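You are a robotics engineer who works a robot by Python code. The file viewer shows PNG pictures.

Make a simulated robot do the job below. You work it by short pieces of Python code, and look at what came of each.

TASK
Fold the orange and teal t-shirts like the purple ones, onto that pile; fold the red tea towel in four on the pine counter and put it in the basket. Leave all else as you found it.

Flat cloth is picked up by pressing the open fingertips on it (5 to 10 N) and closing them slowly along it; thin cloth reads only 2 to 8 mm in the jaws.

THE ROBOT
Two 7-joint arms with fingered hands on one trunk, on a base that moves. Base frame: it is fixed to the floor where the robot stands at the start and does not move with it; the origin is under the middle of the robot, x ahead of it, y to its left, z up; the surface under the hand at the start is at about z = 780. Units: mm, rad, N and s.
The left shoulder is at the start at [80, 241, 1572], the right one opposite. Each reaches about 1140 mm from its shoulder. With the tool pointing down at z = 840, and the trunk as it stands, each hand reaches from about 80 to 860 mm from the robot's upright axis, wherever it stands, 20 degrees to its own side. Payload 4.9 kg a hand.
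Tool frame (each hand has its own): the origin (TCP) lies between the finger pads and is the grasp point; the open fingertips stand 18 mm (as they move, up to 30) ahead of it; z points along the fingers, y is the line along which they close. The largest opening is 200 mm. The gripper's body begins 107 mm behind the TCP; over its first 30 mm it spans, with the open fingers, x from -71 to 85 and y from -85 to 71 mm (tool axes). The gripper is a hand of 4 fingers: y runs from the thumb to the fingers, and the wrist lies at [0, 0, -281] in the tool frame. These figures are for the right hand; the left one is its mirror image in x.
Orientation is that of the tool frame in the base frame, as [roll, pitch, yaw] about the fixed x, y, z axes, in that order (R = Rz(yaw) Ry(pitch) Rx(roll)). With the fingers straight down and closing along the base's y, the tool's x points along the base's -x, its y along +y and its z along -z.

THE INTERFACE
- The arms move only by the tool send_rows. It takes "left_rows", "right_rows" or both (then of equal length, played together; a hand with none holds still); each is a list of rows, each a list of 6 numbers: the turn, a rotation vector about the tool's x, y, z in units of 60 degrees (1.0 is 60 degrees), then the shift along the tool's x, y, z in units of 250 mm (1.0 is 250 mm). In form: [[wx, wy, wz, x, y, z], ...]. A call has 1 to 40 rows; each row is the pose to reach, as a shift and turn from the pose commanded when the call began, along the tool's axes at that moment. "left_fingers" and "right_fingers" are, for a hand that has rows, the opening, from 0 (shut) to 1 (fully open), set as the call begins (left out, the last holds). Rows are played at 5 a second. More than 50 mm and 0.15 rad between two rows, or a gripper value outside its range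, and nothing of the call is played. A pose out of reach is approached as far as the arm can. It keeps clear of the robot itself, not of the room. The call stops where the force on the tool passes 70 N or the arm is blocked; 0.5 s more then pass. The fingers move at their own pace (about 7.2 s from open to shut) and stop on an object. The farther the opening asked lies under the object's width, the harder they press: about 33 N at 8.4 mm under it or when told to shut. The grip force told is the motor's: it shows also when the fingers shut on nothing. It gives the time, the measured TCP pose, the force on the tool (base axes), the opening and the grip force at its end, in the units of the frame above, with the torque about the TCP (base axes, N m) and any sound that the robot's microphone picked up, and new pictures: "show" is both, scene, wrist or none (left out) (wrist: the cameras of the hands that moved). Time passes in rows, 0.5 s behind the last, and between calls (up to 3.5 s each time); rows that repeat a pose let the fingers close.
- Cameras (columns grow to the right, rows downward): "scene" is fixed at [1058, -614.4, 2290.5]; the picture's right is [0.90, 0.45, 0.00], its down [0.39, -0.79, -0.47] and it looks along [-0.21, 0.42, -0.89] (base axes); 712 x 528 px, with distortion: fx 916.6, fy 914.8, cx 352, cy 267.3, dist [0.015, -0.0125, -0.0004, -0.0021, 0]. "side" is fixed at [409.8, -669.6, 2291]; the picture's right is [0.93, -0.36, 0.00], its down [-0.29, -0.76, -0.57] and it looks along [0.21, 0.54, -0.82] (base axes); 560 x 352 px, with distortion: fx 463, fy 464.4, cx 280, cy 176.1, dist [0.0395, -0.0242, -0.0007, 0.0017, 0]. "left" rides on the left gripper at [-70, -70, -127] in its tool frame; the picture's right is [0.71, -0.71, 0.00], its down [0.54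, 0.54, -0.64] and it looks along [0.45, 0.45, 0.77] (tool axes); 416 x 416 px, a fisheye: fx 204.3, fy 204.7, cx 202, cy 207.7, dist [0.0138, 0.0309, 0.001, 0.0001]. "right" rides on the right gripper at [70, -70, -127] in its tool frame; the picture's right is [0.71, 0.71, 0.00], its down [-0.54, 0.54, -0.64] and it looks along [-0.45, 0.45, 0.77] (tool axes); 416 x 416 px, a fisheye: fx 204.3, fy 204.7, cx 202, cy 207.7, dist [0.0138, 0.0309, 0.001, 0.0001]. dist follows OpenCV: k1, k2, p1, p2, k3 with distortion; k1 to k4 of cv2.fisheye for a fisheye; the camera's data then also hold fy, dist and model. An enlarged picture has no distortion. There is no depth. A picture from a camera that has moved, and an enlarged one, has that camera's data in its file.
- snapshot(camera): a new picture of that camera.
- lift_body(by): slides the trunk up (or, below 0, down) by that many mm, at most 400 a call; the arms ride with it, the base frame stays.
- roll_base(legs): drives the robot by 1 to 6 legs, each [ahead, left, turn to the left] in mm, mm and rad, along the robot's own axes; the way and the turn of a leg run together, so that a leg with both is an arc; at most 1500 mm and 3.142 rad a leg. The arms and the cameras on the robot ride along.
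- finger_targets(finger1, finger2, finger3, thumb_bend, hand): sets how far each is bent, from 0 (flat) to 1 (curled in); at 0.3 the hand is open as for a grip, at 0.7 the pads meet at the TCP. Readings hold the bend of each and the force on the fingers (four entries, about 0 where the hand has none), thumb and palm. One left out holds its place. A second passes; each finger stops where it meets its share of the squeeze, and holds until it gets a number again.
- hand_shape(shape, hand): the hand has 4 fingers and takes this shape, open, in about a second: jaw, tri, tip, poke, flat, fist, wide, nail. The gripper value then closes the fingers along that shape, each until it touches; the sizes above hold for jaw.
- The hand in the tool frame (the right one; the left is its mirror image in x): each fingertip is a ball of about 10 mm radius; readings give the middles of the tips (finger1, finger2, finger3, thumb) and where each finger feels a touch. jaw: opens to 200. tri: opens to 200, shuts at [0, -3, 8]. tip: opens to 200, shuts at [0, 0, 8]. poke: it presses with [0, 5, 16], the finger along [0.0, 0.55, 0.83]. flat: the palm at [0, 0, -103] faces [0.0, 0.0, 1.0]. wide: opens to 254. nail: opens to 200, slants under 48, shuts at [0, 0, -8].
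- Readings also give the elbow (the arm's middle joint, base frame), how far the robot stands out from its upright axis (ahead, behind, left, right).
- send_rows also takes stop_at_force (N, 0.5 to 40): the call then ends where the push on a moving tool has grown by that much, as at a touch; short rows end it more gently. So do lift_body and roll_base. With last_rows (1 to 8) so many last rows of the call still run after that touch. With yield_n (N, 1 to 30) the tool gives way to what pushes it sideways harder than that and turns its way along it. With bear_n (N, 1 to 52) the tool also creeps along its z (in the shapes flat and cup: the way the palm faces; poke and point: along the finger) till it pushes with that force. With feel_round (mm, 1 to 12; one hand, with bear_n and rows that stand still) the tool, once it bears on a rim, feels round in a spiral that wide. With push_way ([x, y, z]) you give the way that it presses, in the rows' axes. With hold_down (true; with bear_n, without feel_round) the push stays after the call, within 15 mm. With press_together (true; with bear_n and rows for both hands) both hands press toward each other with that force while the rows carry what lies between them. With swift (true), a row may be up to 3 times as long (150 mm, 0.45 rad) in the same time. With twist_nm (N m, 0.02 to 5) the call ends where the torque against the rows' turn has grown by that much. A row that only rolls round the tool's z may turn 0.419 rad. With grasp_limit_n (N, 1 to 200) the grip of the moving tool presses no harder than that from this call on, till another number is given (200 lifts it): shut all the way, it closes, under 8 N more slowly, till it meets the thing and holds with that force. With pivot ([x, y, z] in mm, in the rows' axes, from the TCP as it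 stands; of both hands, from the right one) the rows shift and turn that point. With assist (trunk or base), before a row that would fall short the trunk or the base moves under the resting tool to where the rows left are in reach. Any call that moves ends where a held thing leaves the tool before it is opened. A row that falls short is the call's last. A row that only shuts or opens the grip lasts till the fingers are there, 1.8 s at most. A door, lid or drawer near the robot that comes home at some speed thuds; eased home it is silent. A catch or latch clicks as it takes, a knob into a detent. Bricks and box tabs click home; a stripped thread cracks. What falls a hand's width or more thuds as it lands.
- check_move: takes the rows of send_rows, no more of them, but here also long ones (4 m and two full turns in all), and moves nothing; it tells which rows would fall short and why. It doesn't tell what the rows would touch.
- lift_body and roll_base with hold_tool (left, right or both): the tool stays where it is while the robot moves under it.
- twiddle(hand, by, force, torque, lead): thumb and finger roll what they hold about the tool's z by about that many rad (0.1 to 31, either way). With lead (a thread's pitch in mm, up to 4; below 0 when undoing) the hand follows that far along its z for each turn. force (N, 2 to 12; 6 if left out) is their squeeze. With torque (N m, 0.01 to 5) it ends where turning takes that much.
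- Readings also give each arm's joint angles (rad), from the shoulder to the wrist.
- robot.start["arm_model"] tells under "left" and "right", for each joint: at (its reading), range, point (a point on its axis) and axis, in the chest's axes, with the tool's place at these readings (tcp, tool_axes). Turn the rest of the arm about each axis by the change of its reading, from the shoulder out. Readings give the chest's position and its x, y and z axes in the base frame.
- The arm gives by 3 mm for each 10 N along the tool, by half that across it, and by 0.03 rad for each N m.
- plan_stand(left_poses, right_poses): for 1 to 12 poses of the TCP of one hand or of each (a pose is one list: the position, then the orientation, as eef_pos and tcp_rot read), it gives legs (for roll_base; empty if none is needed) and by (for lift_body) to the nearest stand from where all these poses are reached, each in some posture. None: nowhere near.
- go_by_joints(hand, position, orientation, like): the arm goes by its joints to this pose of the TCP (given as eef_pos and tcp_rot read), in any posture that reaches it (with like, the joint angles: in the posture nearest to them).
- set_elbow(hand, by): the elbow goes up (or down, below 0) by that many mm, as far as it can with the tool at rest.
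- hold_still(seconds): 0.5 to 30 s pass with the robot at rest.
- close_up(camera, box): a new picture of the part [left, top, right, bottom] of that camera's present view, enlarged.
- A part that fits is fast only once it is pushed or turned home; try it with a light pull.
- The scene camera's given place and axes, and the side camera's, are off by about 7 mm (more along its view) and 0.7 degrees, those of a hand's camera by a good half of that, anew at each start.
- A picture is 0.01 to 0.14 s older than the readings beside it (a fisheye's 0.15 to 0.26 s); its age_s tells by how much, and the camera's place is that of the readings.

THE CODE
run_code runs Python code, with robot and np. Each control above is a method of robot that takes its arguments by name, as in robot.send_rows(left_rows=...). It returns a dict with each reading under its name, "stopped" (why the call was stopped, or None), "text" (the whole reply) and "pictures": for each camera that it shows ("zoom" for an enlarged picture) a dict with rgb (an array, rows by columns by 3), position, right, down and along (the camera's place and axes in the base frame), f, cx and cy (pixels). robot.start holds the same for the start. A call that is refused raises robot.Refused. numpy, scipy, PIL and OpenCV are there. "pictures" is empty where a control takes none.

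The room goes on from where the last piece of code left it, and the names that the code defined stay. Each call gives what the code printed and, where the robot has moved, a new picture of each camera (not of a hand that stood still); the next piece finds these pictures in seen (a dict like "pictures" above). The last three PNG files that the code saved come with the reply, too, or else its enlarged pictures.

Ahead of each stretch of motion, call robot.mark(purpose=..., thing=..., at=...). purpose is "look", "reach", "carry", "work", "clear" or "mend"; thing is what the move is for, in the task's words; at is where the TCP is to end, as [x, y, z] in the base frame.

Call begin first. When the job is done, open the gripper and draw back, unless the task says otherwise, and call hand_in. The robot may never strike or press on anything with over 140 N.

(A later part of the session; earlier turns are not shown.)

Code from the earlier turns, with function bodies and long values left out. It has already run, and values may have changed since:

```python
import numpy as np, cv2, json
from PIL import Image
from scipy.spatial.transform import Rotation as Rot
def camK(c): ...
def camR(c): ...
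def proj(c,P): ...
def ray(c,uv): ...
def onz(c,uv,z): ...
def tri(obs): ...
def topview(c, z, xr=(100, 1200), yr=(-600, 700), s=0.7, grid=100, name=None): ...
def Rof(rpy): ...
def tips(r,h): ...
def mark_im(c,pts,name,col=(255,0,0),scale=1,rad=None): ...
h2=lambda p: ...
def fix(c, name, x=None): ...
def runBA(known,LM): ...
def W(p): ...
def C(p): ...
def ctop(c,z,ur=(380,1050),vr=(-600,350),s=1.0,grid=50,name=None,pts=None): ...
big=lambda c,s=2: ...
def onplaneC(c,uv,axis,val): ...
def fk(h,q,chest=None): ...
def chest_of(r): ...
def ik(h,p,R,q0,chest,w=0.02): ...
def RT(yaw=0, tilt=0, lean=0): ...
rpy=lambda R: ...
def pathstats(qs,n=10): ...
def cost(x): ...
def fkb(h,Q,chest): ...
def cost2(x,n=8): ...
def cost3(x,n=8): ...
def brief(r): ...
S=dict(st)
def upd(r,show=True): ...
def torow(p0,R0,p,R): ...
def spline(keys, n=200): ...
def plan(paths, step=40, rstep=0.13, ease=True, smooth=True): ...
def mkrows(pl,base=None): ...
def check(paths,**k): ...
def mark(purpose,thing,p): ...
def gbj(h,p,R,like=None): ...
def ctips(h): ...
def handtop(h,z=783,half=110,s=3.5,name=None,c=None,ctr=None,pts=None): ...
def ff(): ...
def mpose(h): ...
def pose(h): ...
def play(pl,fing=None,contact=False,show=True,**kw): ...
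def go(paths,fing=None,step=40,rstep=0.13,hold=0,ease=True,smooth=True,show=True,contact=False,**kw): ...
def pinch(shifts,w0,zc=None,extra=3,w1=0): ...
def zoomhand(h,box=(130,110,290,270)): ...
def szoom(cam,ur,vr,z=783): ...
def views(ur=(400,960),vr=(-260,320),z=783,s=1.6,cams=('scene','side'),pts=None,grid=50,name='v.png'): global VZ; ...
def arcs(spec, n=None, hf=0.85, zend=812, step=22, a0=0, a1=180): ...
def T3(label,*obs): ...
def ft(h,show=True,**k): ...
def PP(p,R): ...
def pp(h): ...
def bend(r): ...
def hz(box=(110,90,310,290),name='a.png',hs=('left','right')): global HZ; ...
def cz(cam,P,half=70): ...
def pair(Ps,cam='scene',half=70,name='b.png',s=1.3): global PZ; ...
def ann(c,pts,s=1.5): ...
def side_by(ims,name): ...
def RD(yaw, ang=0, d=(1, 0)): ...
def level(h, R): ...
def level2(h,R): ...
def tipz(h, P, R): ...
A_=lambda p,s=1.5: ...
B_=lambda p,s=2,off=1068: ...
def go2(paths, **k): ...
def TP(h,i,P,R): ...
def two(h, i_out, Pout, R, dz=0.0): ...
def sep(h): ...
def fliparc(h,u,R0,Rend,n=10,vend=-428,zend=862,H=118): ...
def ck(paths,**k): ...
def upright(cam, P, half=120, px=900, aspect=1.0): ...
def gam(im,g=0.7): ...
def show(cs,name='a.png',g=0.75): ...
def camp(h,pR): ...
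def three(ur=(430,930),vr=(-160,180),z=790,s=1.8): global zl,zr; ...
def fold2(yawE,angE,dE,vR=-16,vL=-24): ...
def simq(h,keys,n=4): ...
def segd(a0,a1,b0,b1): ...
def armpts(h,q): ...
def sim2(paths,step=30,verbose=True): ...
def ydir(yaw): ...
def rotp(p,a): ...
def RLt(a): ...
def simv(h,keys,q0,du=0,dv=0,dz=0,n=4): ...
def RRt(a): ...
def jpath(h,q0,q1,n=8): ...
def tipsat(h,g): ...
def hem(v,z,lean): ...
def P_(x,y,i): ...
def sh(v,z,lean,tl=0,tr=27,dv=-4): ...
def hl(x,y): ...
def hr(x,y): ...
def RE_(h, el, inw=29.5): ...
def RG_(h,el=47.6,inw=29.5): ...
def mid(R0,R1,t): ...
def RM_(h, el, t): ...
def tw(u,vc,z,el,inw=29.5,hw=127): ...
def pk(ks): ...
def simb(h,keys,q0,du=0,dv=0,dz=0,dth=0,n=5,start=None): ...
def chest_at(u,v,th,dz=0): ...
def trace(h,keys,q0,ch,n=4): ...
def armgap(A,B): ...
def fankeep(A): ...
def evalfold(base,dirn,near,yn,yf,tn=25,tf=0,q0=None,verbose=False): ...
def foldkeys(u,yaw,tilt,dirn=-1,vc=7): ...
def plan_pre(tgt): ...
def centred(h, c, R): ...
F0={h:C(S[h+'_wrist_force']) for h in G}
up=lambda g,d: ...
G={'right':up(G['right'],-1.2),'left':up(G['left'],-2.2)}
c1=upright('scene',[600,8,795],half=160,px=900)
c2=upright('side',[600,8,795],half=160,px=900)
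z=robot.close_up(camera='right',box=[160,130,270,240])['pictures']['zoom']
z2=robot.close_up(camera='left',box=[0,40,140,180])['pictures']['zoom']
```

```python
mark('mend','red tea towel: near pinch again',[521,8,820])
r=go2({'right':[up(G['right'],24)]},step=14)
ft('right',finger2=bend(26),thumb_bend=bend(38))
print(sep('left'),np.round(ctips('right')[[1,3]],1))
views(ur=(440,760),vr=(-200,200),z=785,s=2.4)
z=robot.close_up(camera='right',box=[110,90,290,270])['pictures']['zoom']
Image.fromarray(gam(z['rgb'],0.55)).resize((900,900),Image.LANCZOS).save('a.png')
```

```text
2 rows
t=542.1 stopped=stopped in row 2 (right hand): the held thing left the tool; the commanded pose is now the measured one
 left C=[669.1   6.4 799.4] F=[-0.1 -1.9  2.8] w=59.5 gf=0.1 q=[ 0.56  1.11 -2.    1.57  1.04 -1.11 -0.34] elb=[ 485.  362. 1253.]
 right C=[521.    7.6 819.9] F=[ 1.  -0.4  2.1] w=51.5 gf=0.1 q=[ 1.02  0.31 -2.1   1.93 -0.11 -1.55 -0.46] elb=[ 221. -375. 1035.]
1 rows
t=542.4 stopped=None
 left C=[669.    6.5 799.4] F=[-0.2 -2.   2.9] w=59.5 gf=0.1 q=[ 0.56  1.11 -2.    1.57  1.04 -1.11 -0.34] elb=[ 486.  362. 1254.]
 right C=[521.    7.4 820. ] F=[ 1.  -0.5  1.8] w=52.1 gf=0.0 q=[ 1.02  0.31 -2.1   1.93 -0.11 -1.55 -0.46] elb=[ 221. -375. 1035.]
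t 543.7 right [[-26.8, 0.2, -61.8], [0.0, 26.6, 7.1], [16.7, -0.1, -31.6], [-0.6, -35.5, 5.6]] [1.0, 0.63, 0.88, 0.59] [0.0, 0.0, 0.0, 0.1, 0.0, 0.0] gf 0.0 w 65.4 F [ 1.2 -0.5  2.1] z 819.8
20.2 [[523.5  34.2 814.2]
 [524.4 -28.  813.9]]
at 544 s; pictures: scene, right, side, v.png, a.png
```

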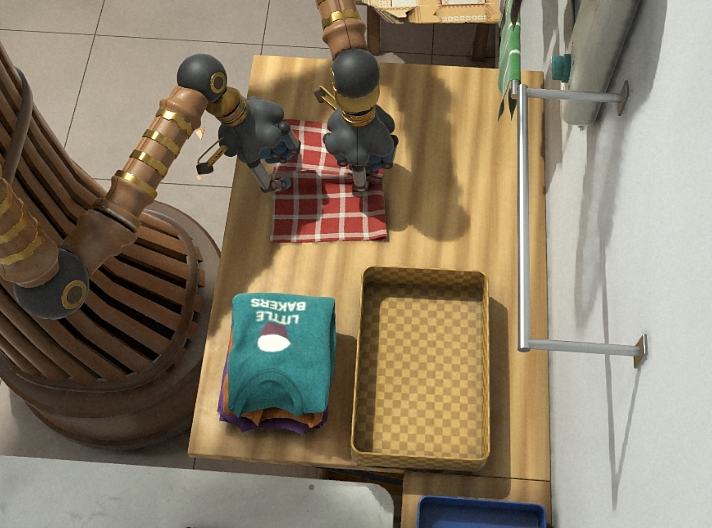

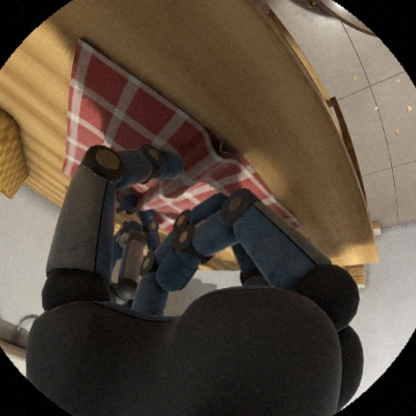

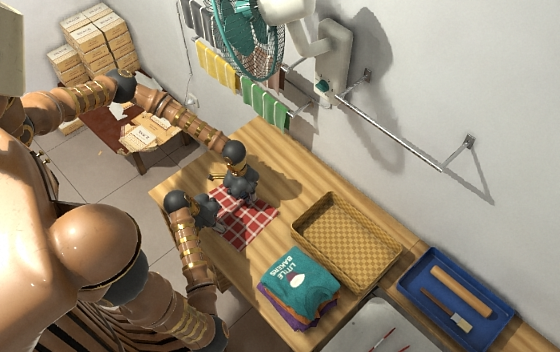

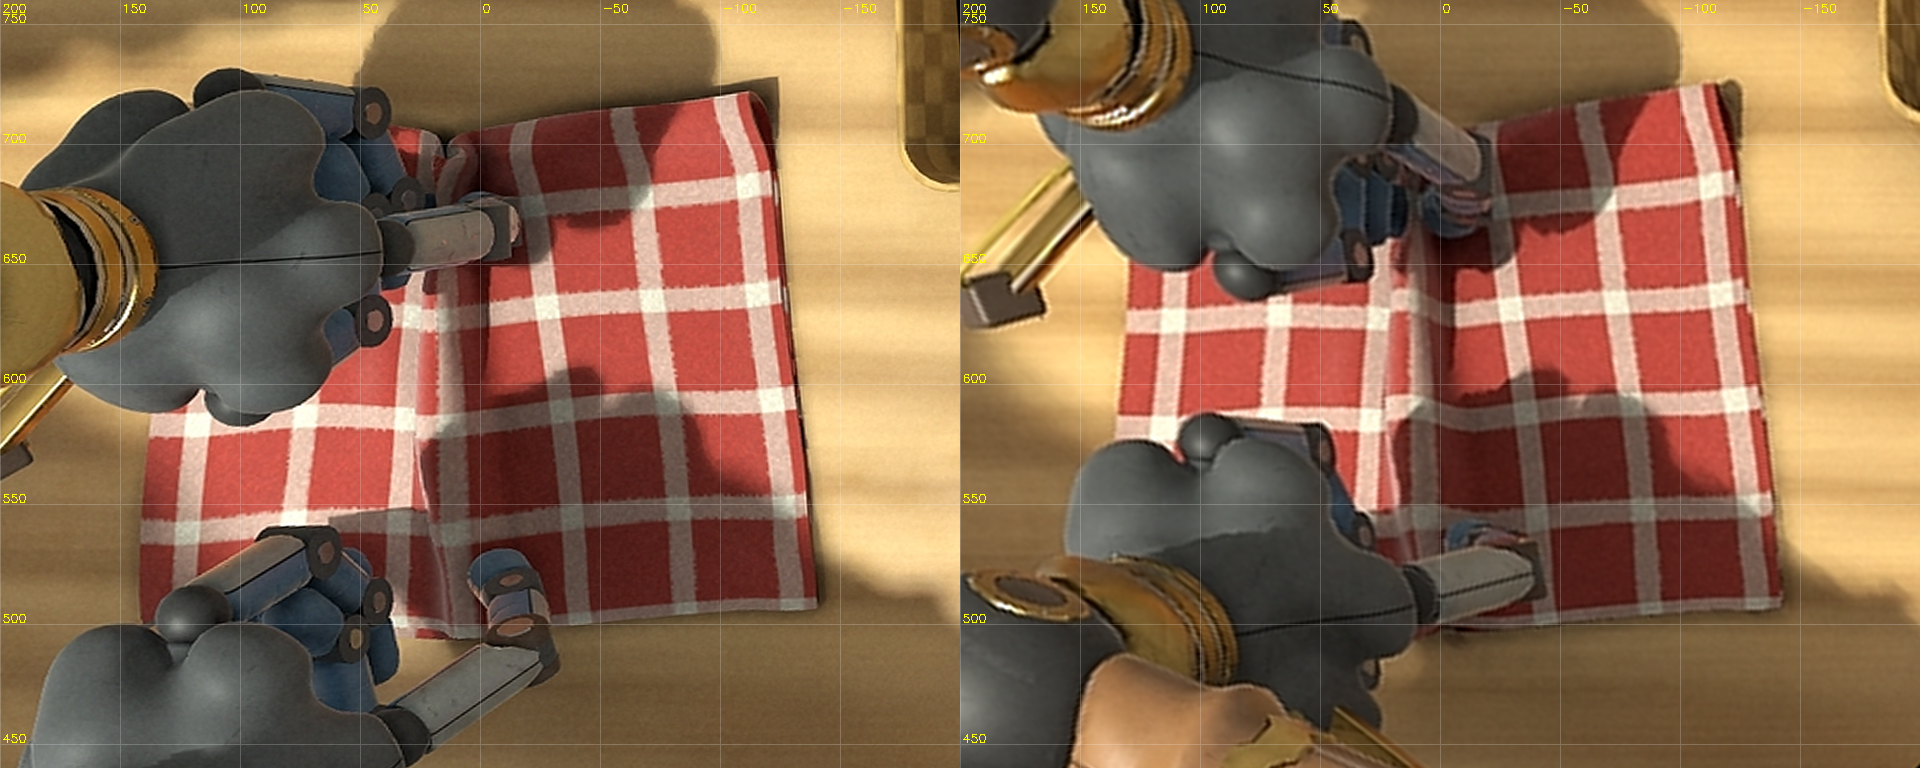

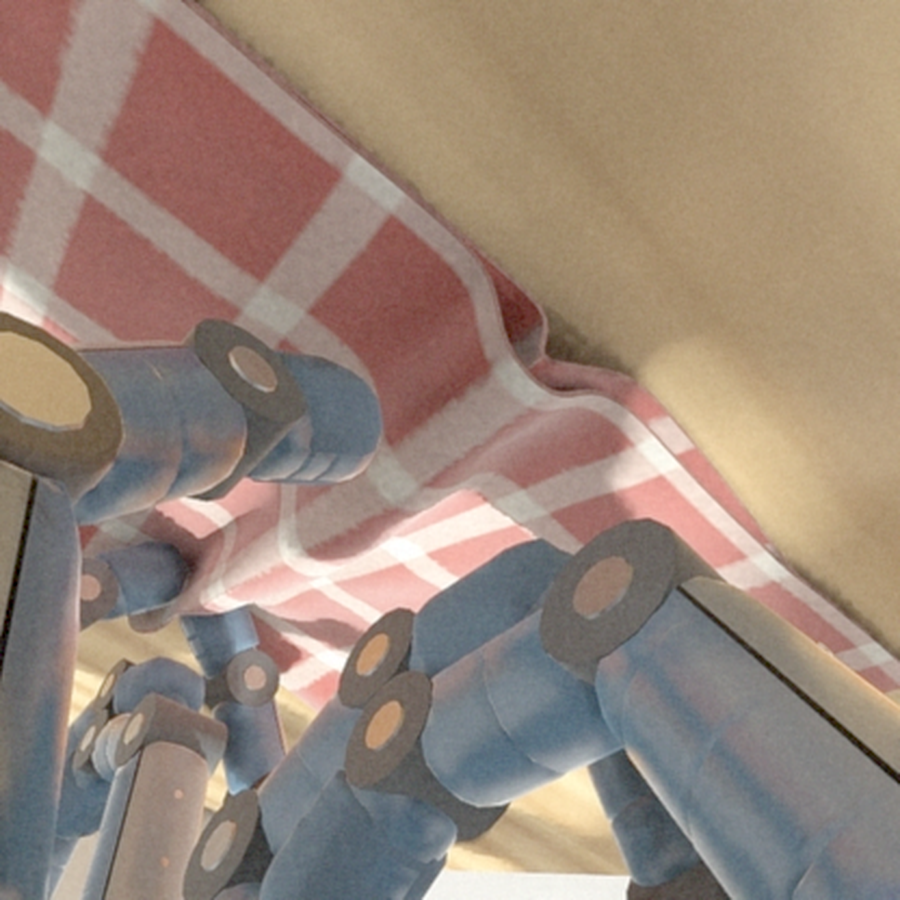

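```python
F0['right']=C(S['right_wrist_force'])
G['right']=centred('right',[530,2.5,791.3],RT(0,15,0)); print(np.round(tipsat('right',G['right']),1))
r=go({'right':[up(G['right'],12),G['right']]},step=12,hold=2,contact=True)
h='right'; print(h,np.round(ctips(h)[[1,3]],1),np.round(C(S[h+'_wrist_force'])-F0[h],1),S[h+'_finger forces'],S[h+'_fingertips'])
```

```text
[[529.7  33.6 791.3]
 [530.3 -28.6 791.3]]
5 rows
t=545.0 stopped=None
 left C=[669.    6.5 799.4] F=[-0.2 -1.6  2.2] w=59.5 gf=0.1 q=[ 0.56  1.11 -2.    1.57  1.04 -1.11 -0.34] elb=[ 486.  362. 1254.]
 right C=[528.    6.8 798.9] F=[-0.4 -0.6  7.4] w=66.0 gf=0.0 q=[ 0.96  0.2  -1.87  1.84 -0.   -1.6  -0.65] elb=[ 205. -332. 1026.]
right [[529.6  33.6 792.8]
 [530.2 -28.8 792.5]] [-1.6 -0.1  5.3] [0.0, 0.0, 0.0, 0.0, 0.1, 0.0] [[-26.8, 0.2, -61.8], [0.0, 26.6, 7.1], [16.7, -0.1, -31.6], [-0.4, -35.8, 5.7]]
at 545 s; pictures: scene, right, side
```

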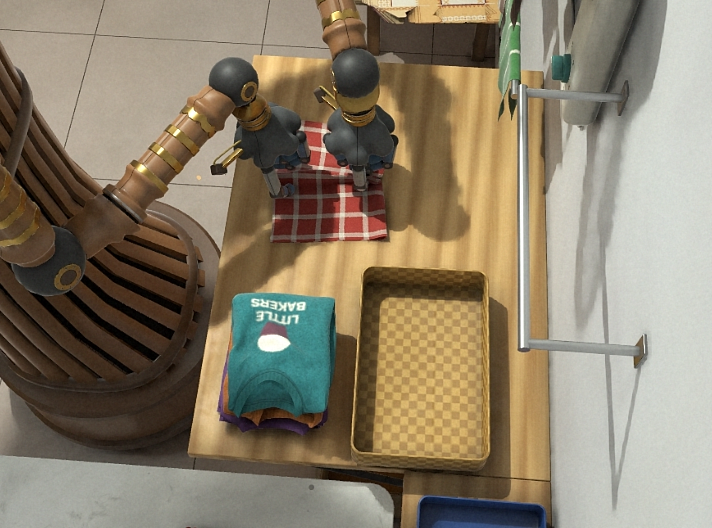

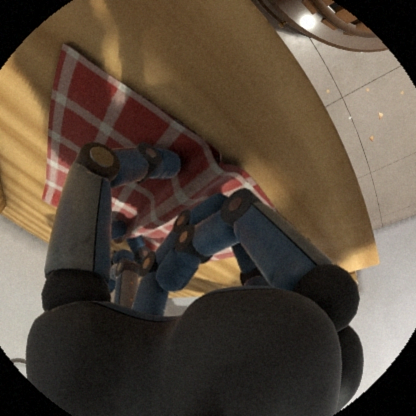

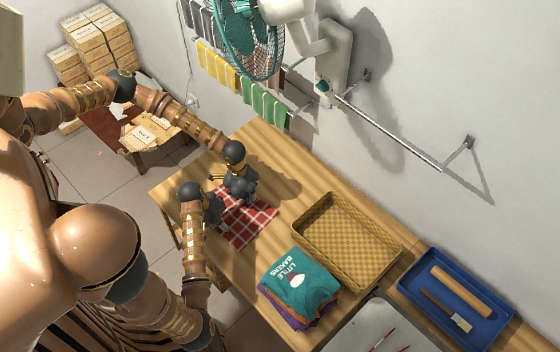

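```python
mark('work','red tea towel: second fold',[528,7,799])
ft('right',finger2=0.725,thumb_bend=0.755)
upd(robot.hold_still(seconds=0.5),False)
for h in G: print(h,sep(h),np.round(ctips(h)[[1,3]],1),np.round(C(S[h+'_wrist_force'])-F0[h],1),S[h+'_finger forces'])
views(ur=(440,760),vr=(-200,200),z=785,s=2.4)
z=robot.close_up(camera='right',box=[130,110,290,270])['pictures']['zoom']
Image.fromarray(gam(z['rgb'],0.55)).resize((900,900),Image.LANCZOS).save('a.png')
```

```text
t 546.1 right [[-26.8, 0.2, -61.8], [-0.9, 6.0, 5.3], [16.7, -0.1, -31.6], [-0.1, -16.2, 12.1]] [1.0, 0.72, 0.88, 0.7] [0.1, 0.1, 0.0, 0.0, 10.1, 0.0] gf 5.1 w 65.1 F [ 0.6 -6.1 19.5] z 803.7
right 21.9 [[529.9   9.2 798.8]
 [532.  -11.6 791.8]] [-0.6 -5.6 16.9] [0.0, 0.0, 0.0, 0.1, 9.5, 0.0]
left 20.2 [[669.   -7.4 792.4]
 [668.9  12.7 792.7]] [-0.3  0.6  1.2] [0.0, 0.0, 0.0, 0.0, 0.0, 0.0]
at 547 s; pictures: scene, right, side, v.png, a.png
```

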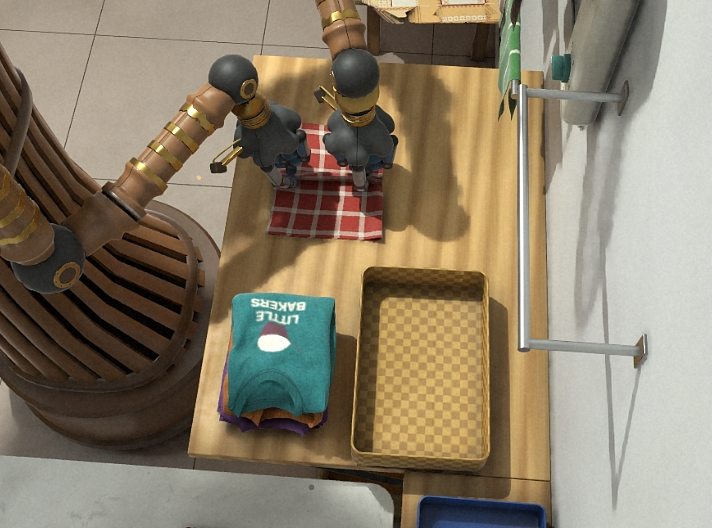

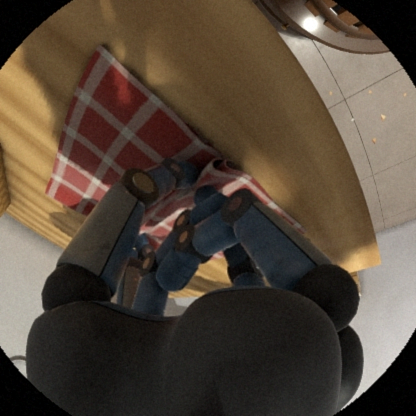

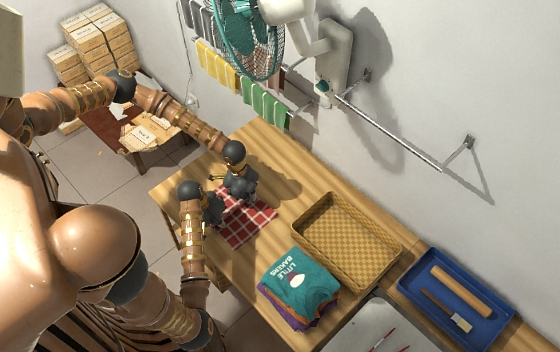

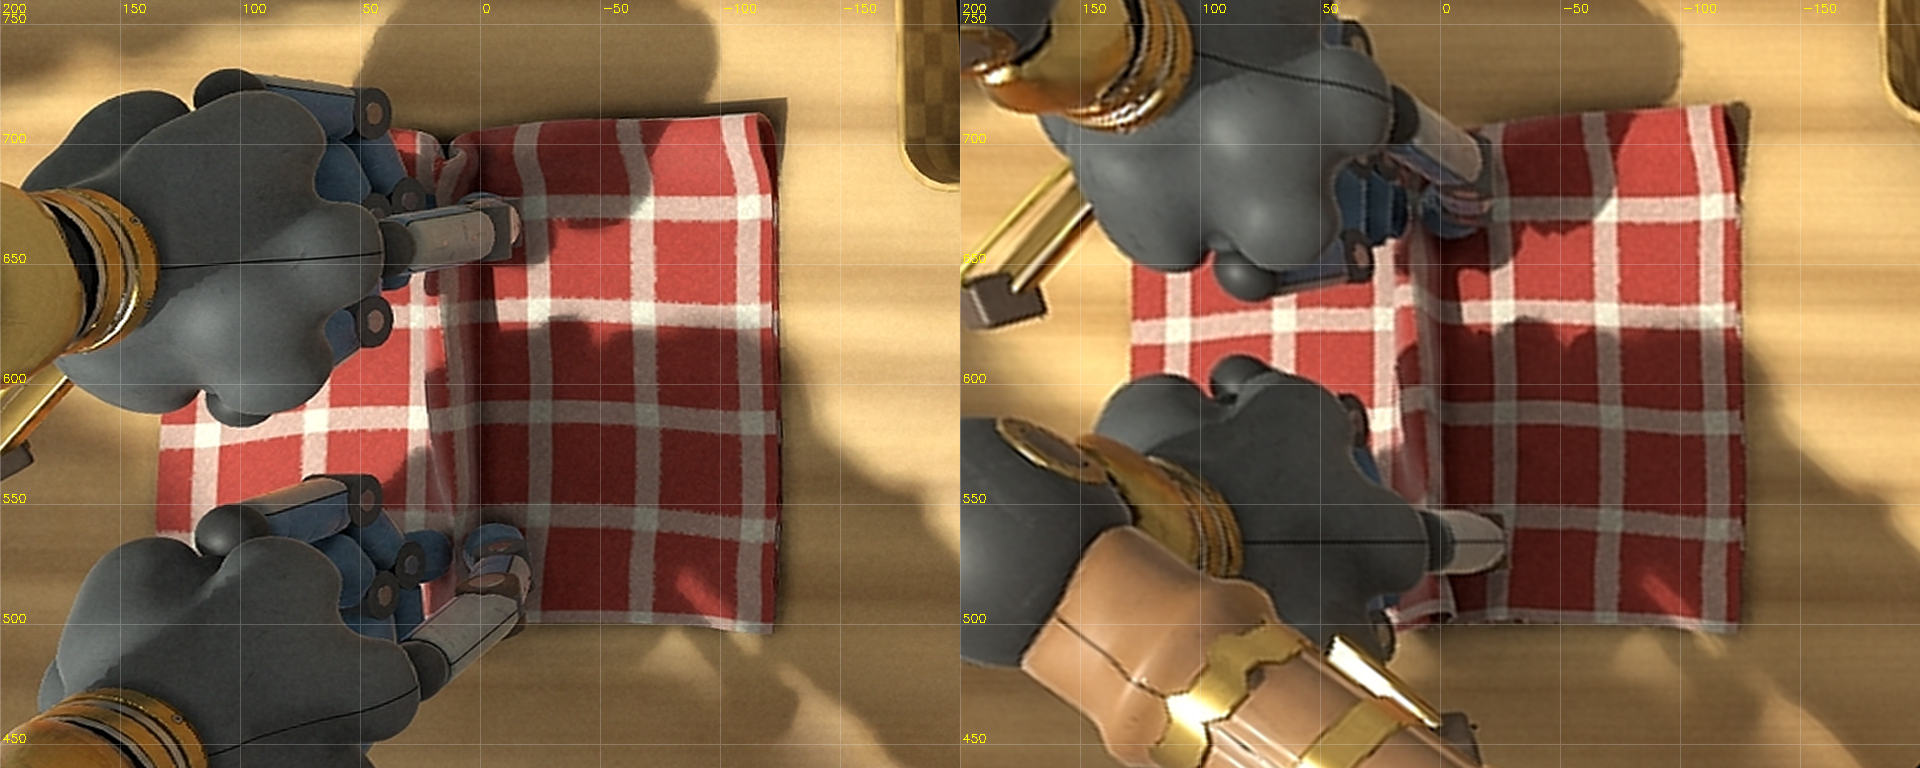

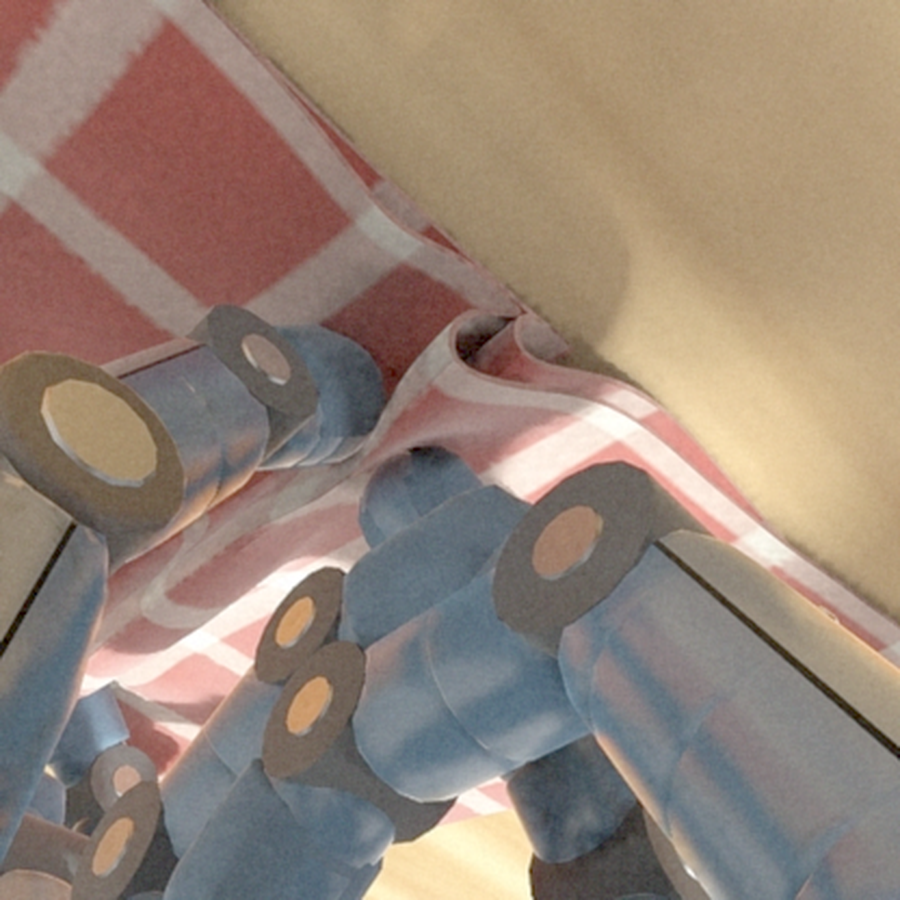

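```python
RR=G['right'][1]; RL=G['left'][1]
def lean(R,a): return Rot.from_euler('x',a,degrees=True).as_matrix()@R
def fk2(v,z,a,du=0): return {'right':PP([530+du,v+1,z],lean(RR,a)),'left':PP([669.5+du,v+2,z],lean(RL,a))}
print(pp('right'),pp('left'))
r=go(pk([fk2(5,806,0),fk2(12,830,2)]),step=9)
for h in G: print(h,sep(h),np.round(ctips(h)[[1,3]],1),S[h+'_finger forces'],S[h+'_fingertips'])
c1=upright('scene',[600,8,805],half=150,px=900); show([c1],'b.png')
hz()
```

```text
[530.73725535   4.5913959  795.98417882] [669.20816764   5.72220392 791.52555184]
5 rows
t=549.1 stopped=None
 left C=[669.2  13.1 842. ] F=[ 1.5 -1.5 -0.3] w=59.5 gf=0.0 q=[ 0.57  1.17 -1.97  1.65  1.07 -1.2  -0.31] elb=[ 494.  373. 1276.]
 right C=[528.   13.1 838.6] F=[-0.2 -0.7  1.6] w=65.1 gf=0.1 q=[ 0.95  0.17 -1.82  1.92 -0.01 -1.67 -0.69] elb=[ 198. -322. 1024.]
right 20.2 [[ 5.292e+02  1.800e+01  8.339e+02]
 [ 5.318e+02 -4.000e-01  8.259e+02]] [0.0, 0.0, 0.0, 0.0, 0.0, 0.0] [[-26.8, 0.2, -61.8], [0.1, 4.6, 5.1], [16.7, -0.1, -31.6], [-0.5, -14.2, 12.5]]
left 20.2 [[ 6.693e+02 -3.000e-01  8.345e+02]
 [ 6.692e+02  1.980e+01  8.354e+02]] [0.0, 0.0, 0.0, 0.0, 0.0, 0.1] [[27.6, -0.1, -62.6], [-0.2, 13.2, 7.9], [-15.7, 0.3, -32.7], [-0.2, -6.9, 6.4]]
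at 549 s; pictures: scene, right, left, side, b.png, a.png
```

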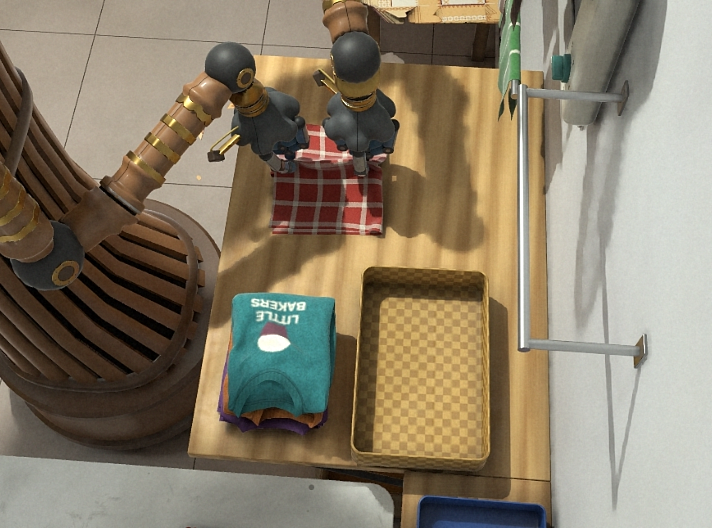

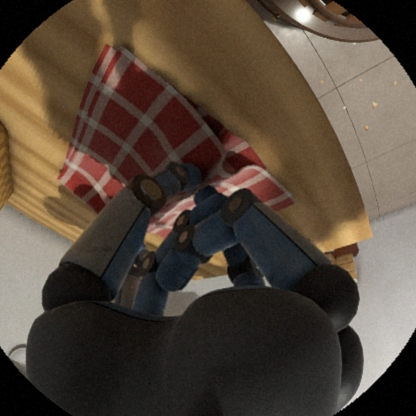

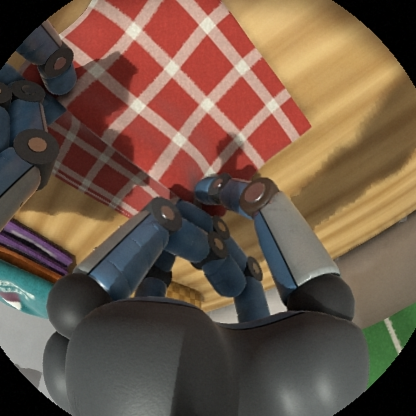

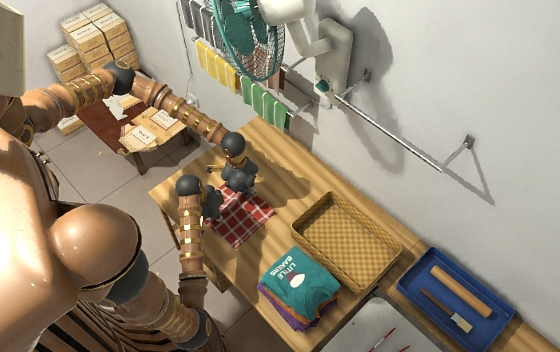

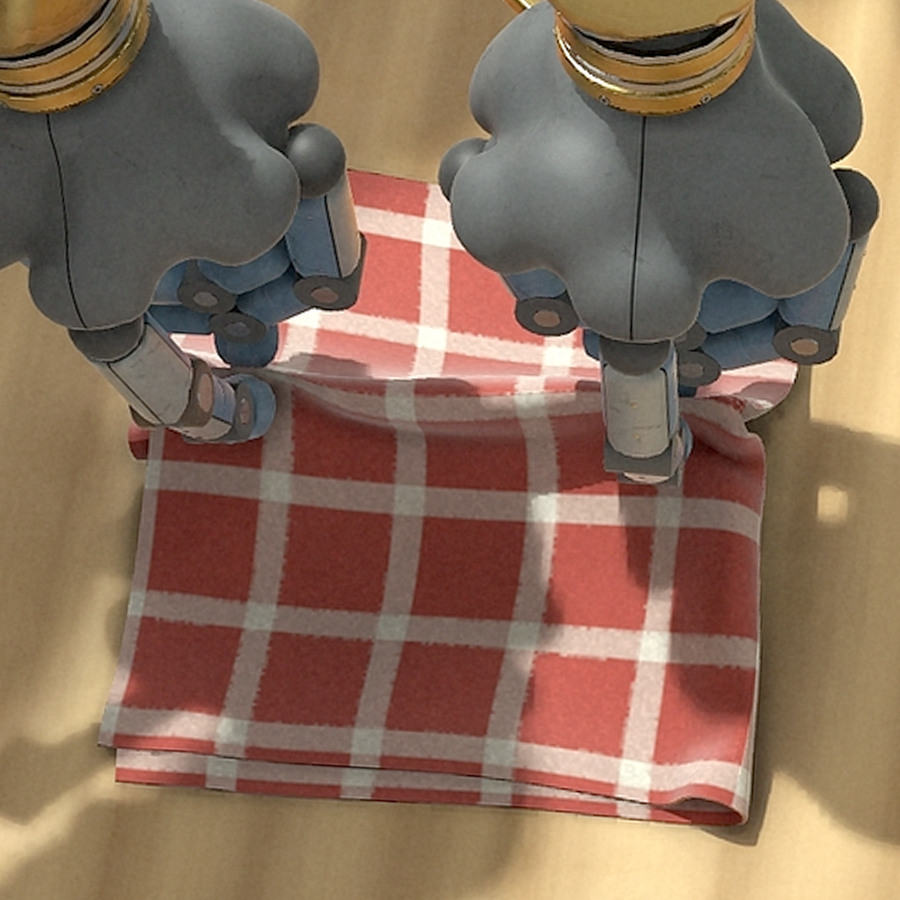

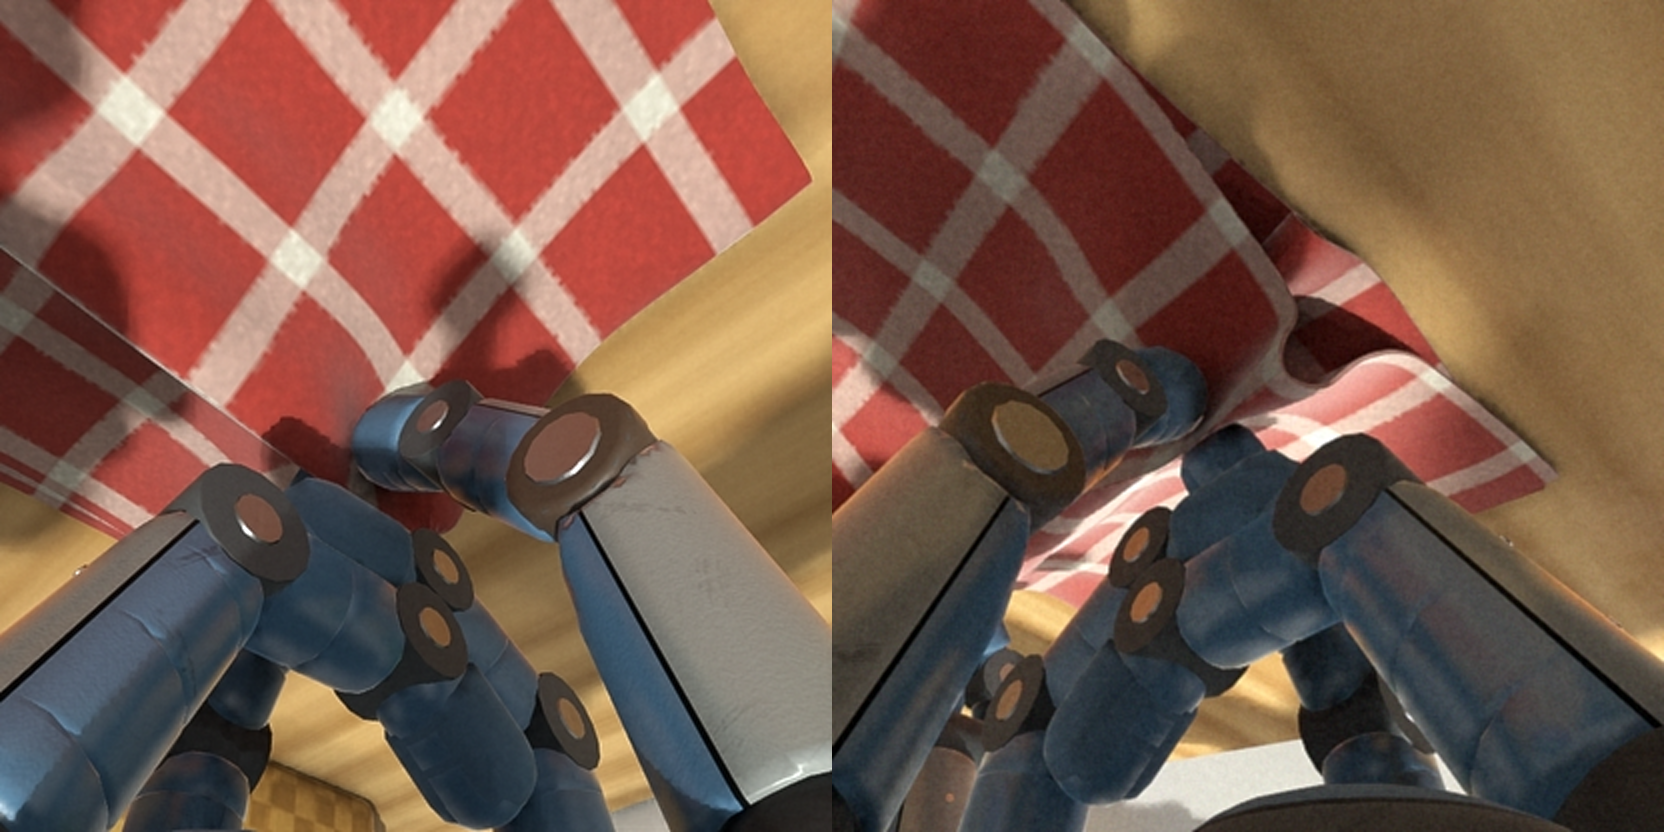

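```python
views(ur=(440,760),vr=(-200,200),z=784,s=2.4)
z=robot.close_up(camera='right',box=[90,30,320,260])['pictures']['zoom']; ZR=fix(z,'right')
z2=robot.close_up(camera='left',box=[60,0,330,270])['pictures']['zoom']; ZL=fix(z2,'left')
Image.fromarray(np.hstack([cv2.resize(gam(z['rgb'],0.6),(950,950),interpolation=cv2.INTER_CUBIC),cv2.resize(gam(z2['rgb'],0.8),(950,950),interpolation=cv2.INTER_CUBIC)])).save('a.png')
print(z['rgb'].shape)
cl=fix(robot.snapshot(camera='left')['pictures']['left'],'left'); cr=fix(robot.snapshot(camera='right')['pictures']['right'],'right')
Image.fromarray(np.hstack([gam(ctop(c,784,(440,760),(-200,200),2.4,50),0.7) for c in(cr,cl)])).save('b.png')
```

```text
(416, 416, 3)
at 549 s; pictures: v.png, a.png, b.png
```

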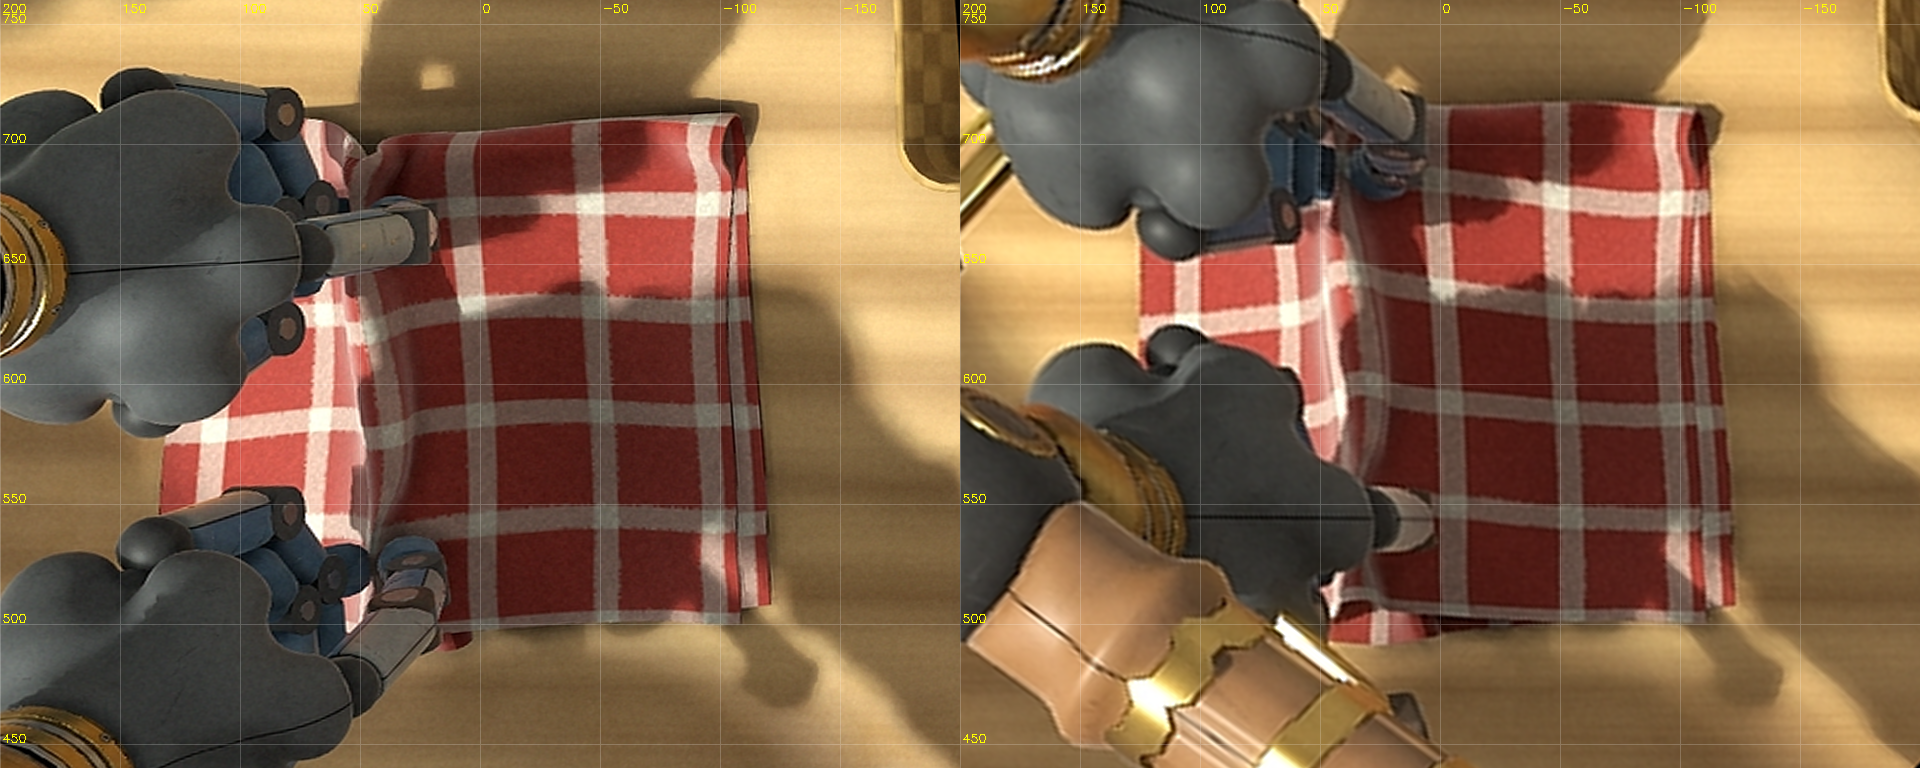

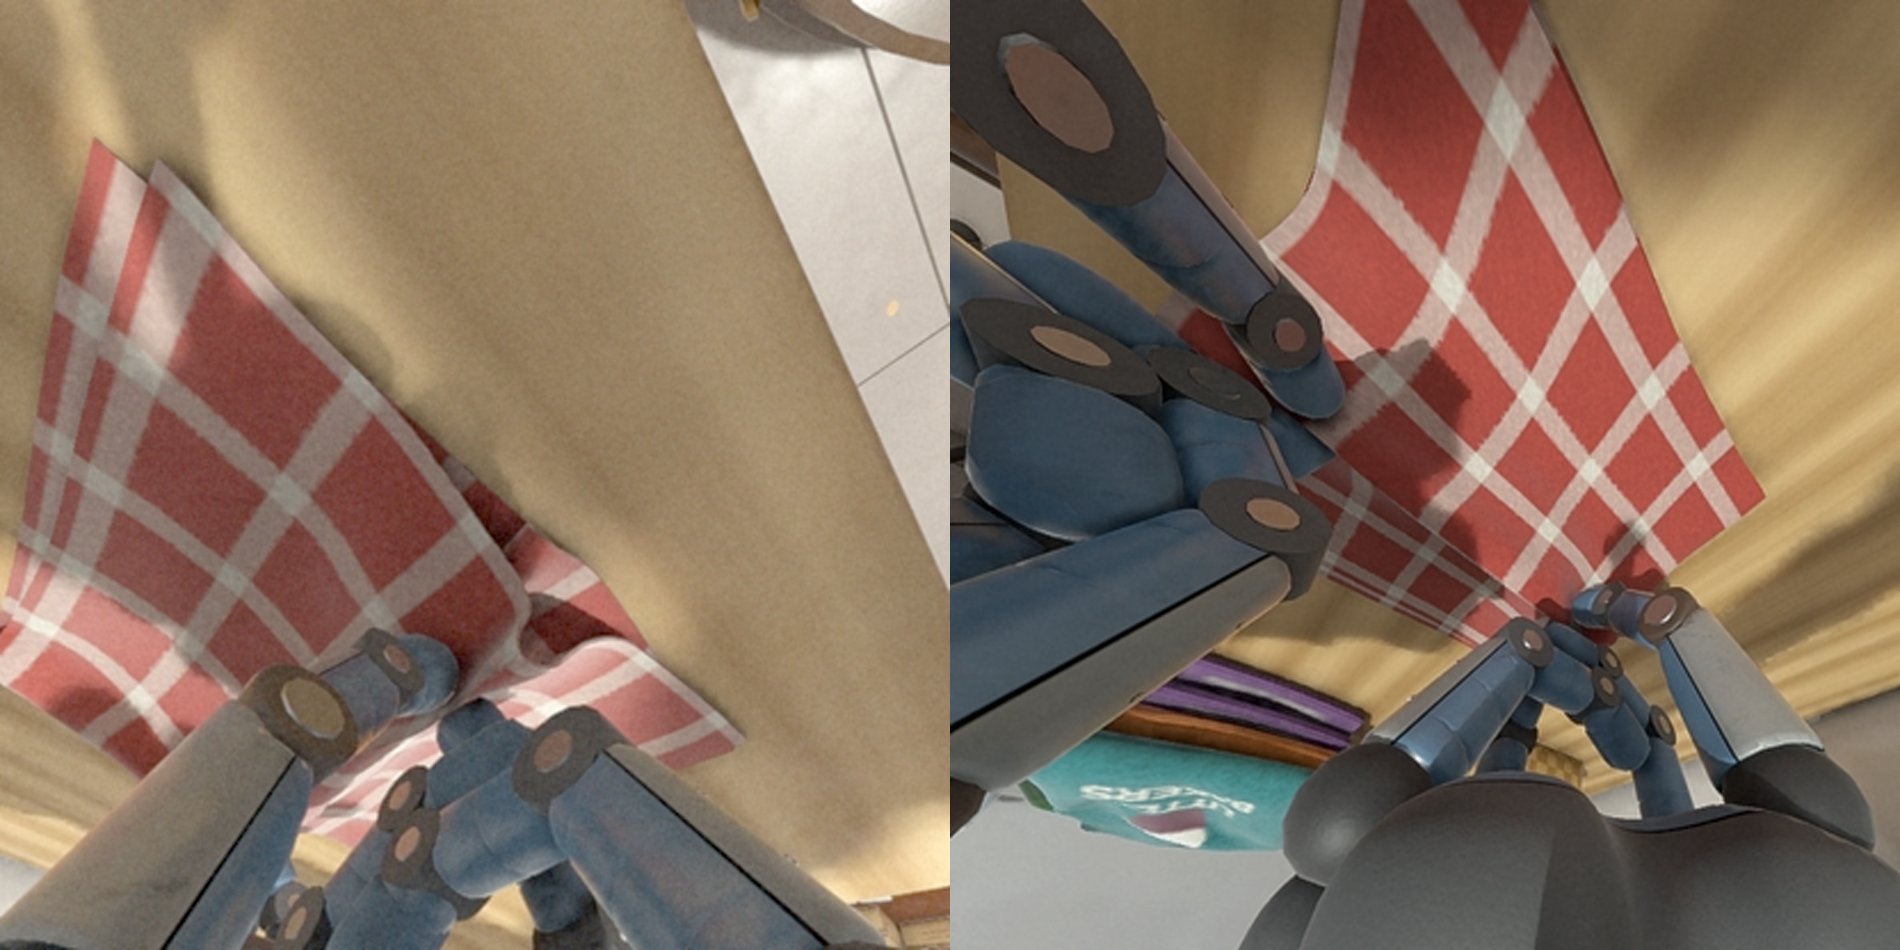

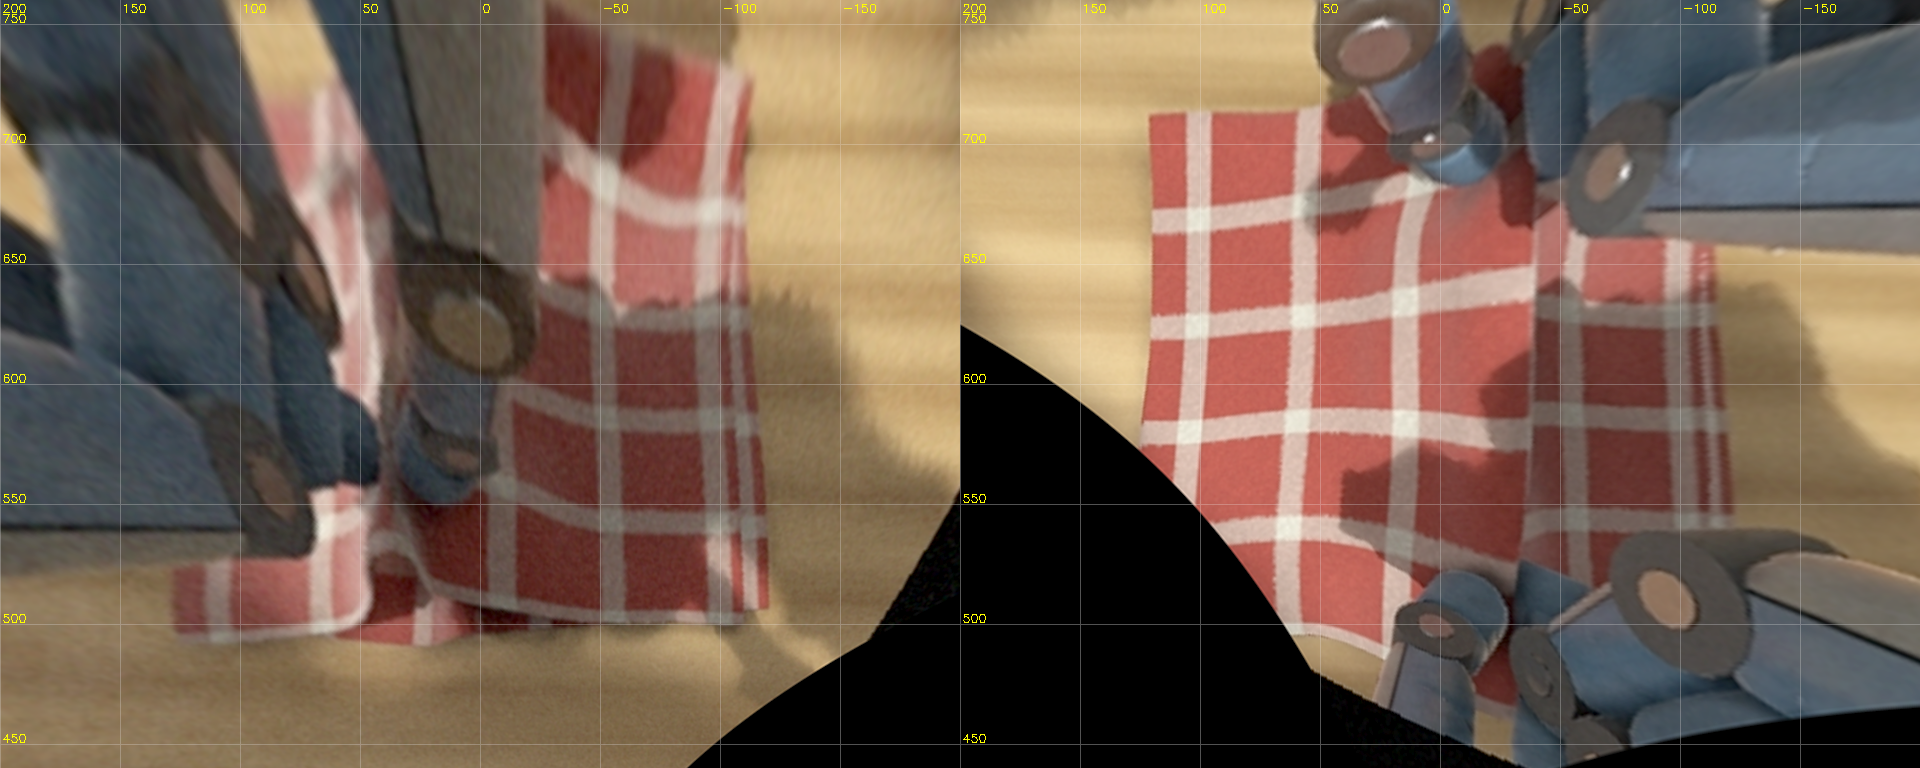

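```python
def tilted(R,a): return Rot.from_euler('y',-a,degrees=True).as_matrix()@R
RR2=tilted(RR,-11); RL2=tilted(RL,-15)
k={'right':PP([530,4,803],RR2),'left':PP([669.5,5.7,793.5],RL2)}
print(ck(pk([k]))); sim2(pk([k]),step=12)
mark('mend','red tea towel: set the ridge back down',k['right'][0])
r=go(pk([k]),step=12,rstep=0.07)
ft('right',finger2=bend(40),thumb_bend=bend(54))
for h in G: print(h,sep(h),np.round(ctips(h)[[1,3]],1),S[h+'_finger forces'])
views(ur=(440,760),vr=(-200,200),z=784,s=2.4)
z=robot.close_up(camera='right',box=[90,30,320,260])['pictures']['zoom']
Image.fromarray(cv2.resize(gam(z['rgb'],0.6),(950,950),interpolation=cv2.INTER_CUBIC)).save('a.png')
cl=fix(robot.snapshot(camera='left')['pictures']['left'],'left'); cr=fix(robot.snapshot(camera='right')['pictures']['right'],'right')
Image.fromarray(np.hstack([gam(ctop(c,784,(440,760),(-200,200),2.4,50),0.7) for c in(cr,cl)])).save('b.png')
```

```text
2 rows: every row is in reach
0 [[197, 196], [207, 166]] {'left': ([1.6, 1.1, -1.2, -0.4], np.float64(0.0), [494, 361, 1271]), 'right': ([1.9, 0.0, -1.7, -0.7], np.float64(0.0), [205, -315, 1024])}
2 [[194, 194], [216, 170]] {'left': ([1.4, 1.3, -1.2, -0.6], np.float64(0.0), [498, 333, 1254]), 'right': ([1.8, 0.2, -1.7, -0.7], np.float64(0.0), [241, -323, 1032])}
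3 [[192, 192], [219, 172]] {'left': ([1.3, 1.4, -1.3, -0.6], np.float64(0.0), [499, 319, 1248]), 'right': ([1.8, 0.2, -1.7, -0.7], np.float64(0.0), [253, -325, 1036])}
4 rows
t=550.5 stopped=None
 left C=[671.2   6.3 801.1] F=[-1.2 -1.   3.2] w=59.5 gf=0.0 q=[ 0.45  1.1  -1.89  1.33  1.36 -1.25 -0.6 ] elb=[ 501.  323. 1251.]
 right C=[529.8   4.1 811. ] F=[1.4 1.4 1.2] w=65.1 gf=0.0 q=[ 0.57  0.22 -1.41  1.78  0.19 -1.75 -0.69] elb=[ 239. -316. 1032.]
t 551.7 right [[-26.8, 0.2, -61.8], [0.2, 29.7, 6.3], [16.7, -0.1, -31.6], [0.0, -56.3, 15.9]] [1.0, 0.63, 0.88, 0.3] [0.1, 0.0, 0.0, 0.0, 0.0, 0.0] gf 0.0 w 84.6 F [1.4 1.6 1.6] z 810.8
right 86.5 [[529.9  34.  805.4]
 [530.7 -51.7 793.3]] [0.1, 0.0, 0.0, 0.0, 0.0, 0.0]
left 20.2 [[669.8  -7.2 793.8]
 [669.9  12.9 794.4]] [0.0, 0.0, 0.0, 0.1, 0.0, 0.1]
at 552 s; pictures: scene, right, left, side, v.png, a.png, b.png
```

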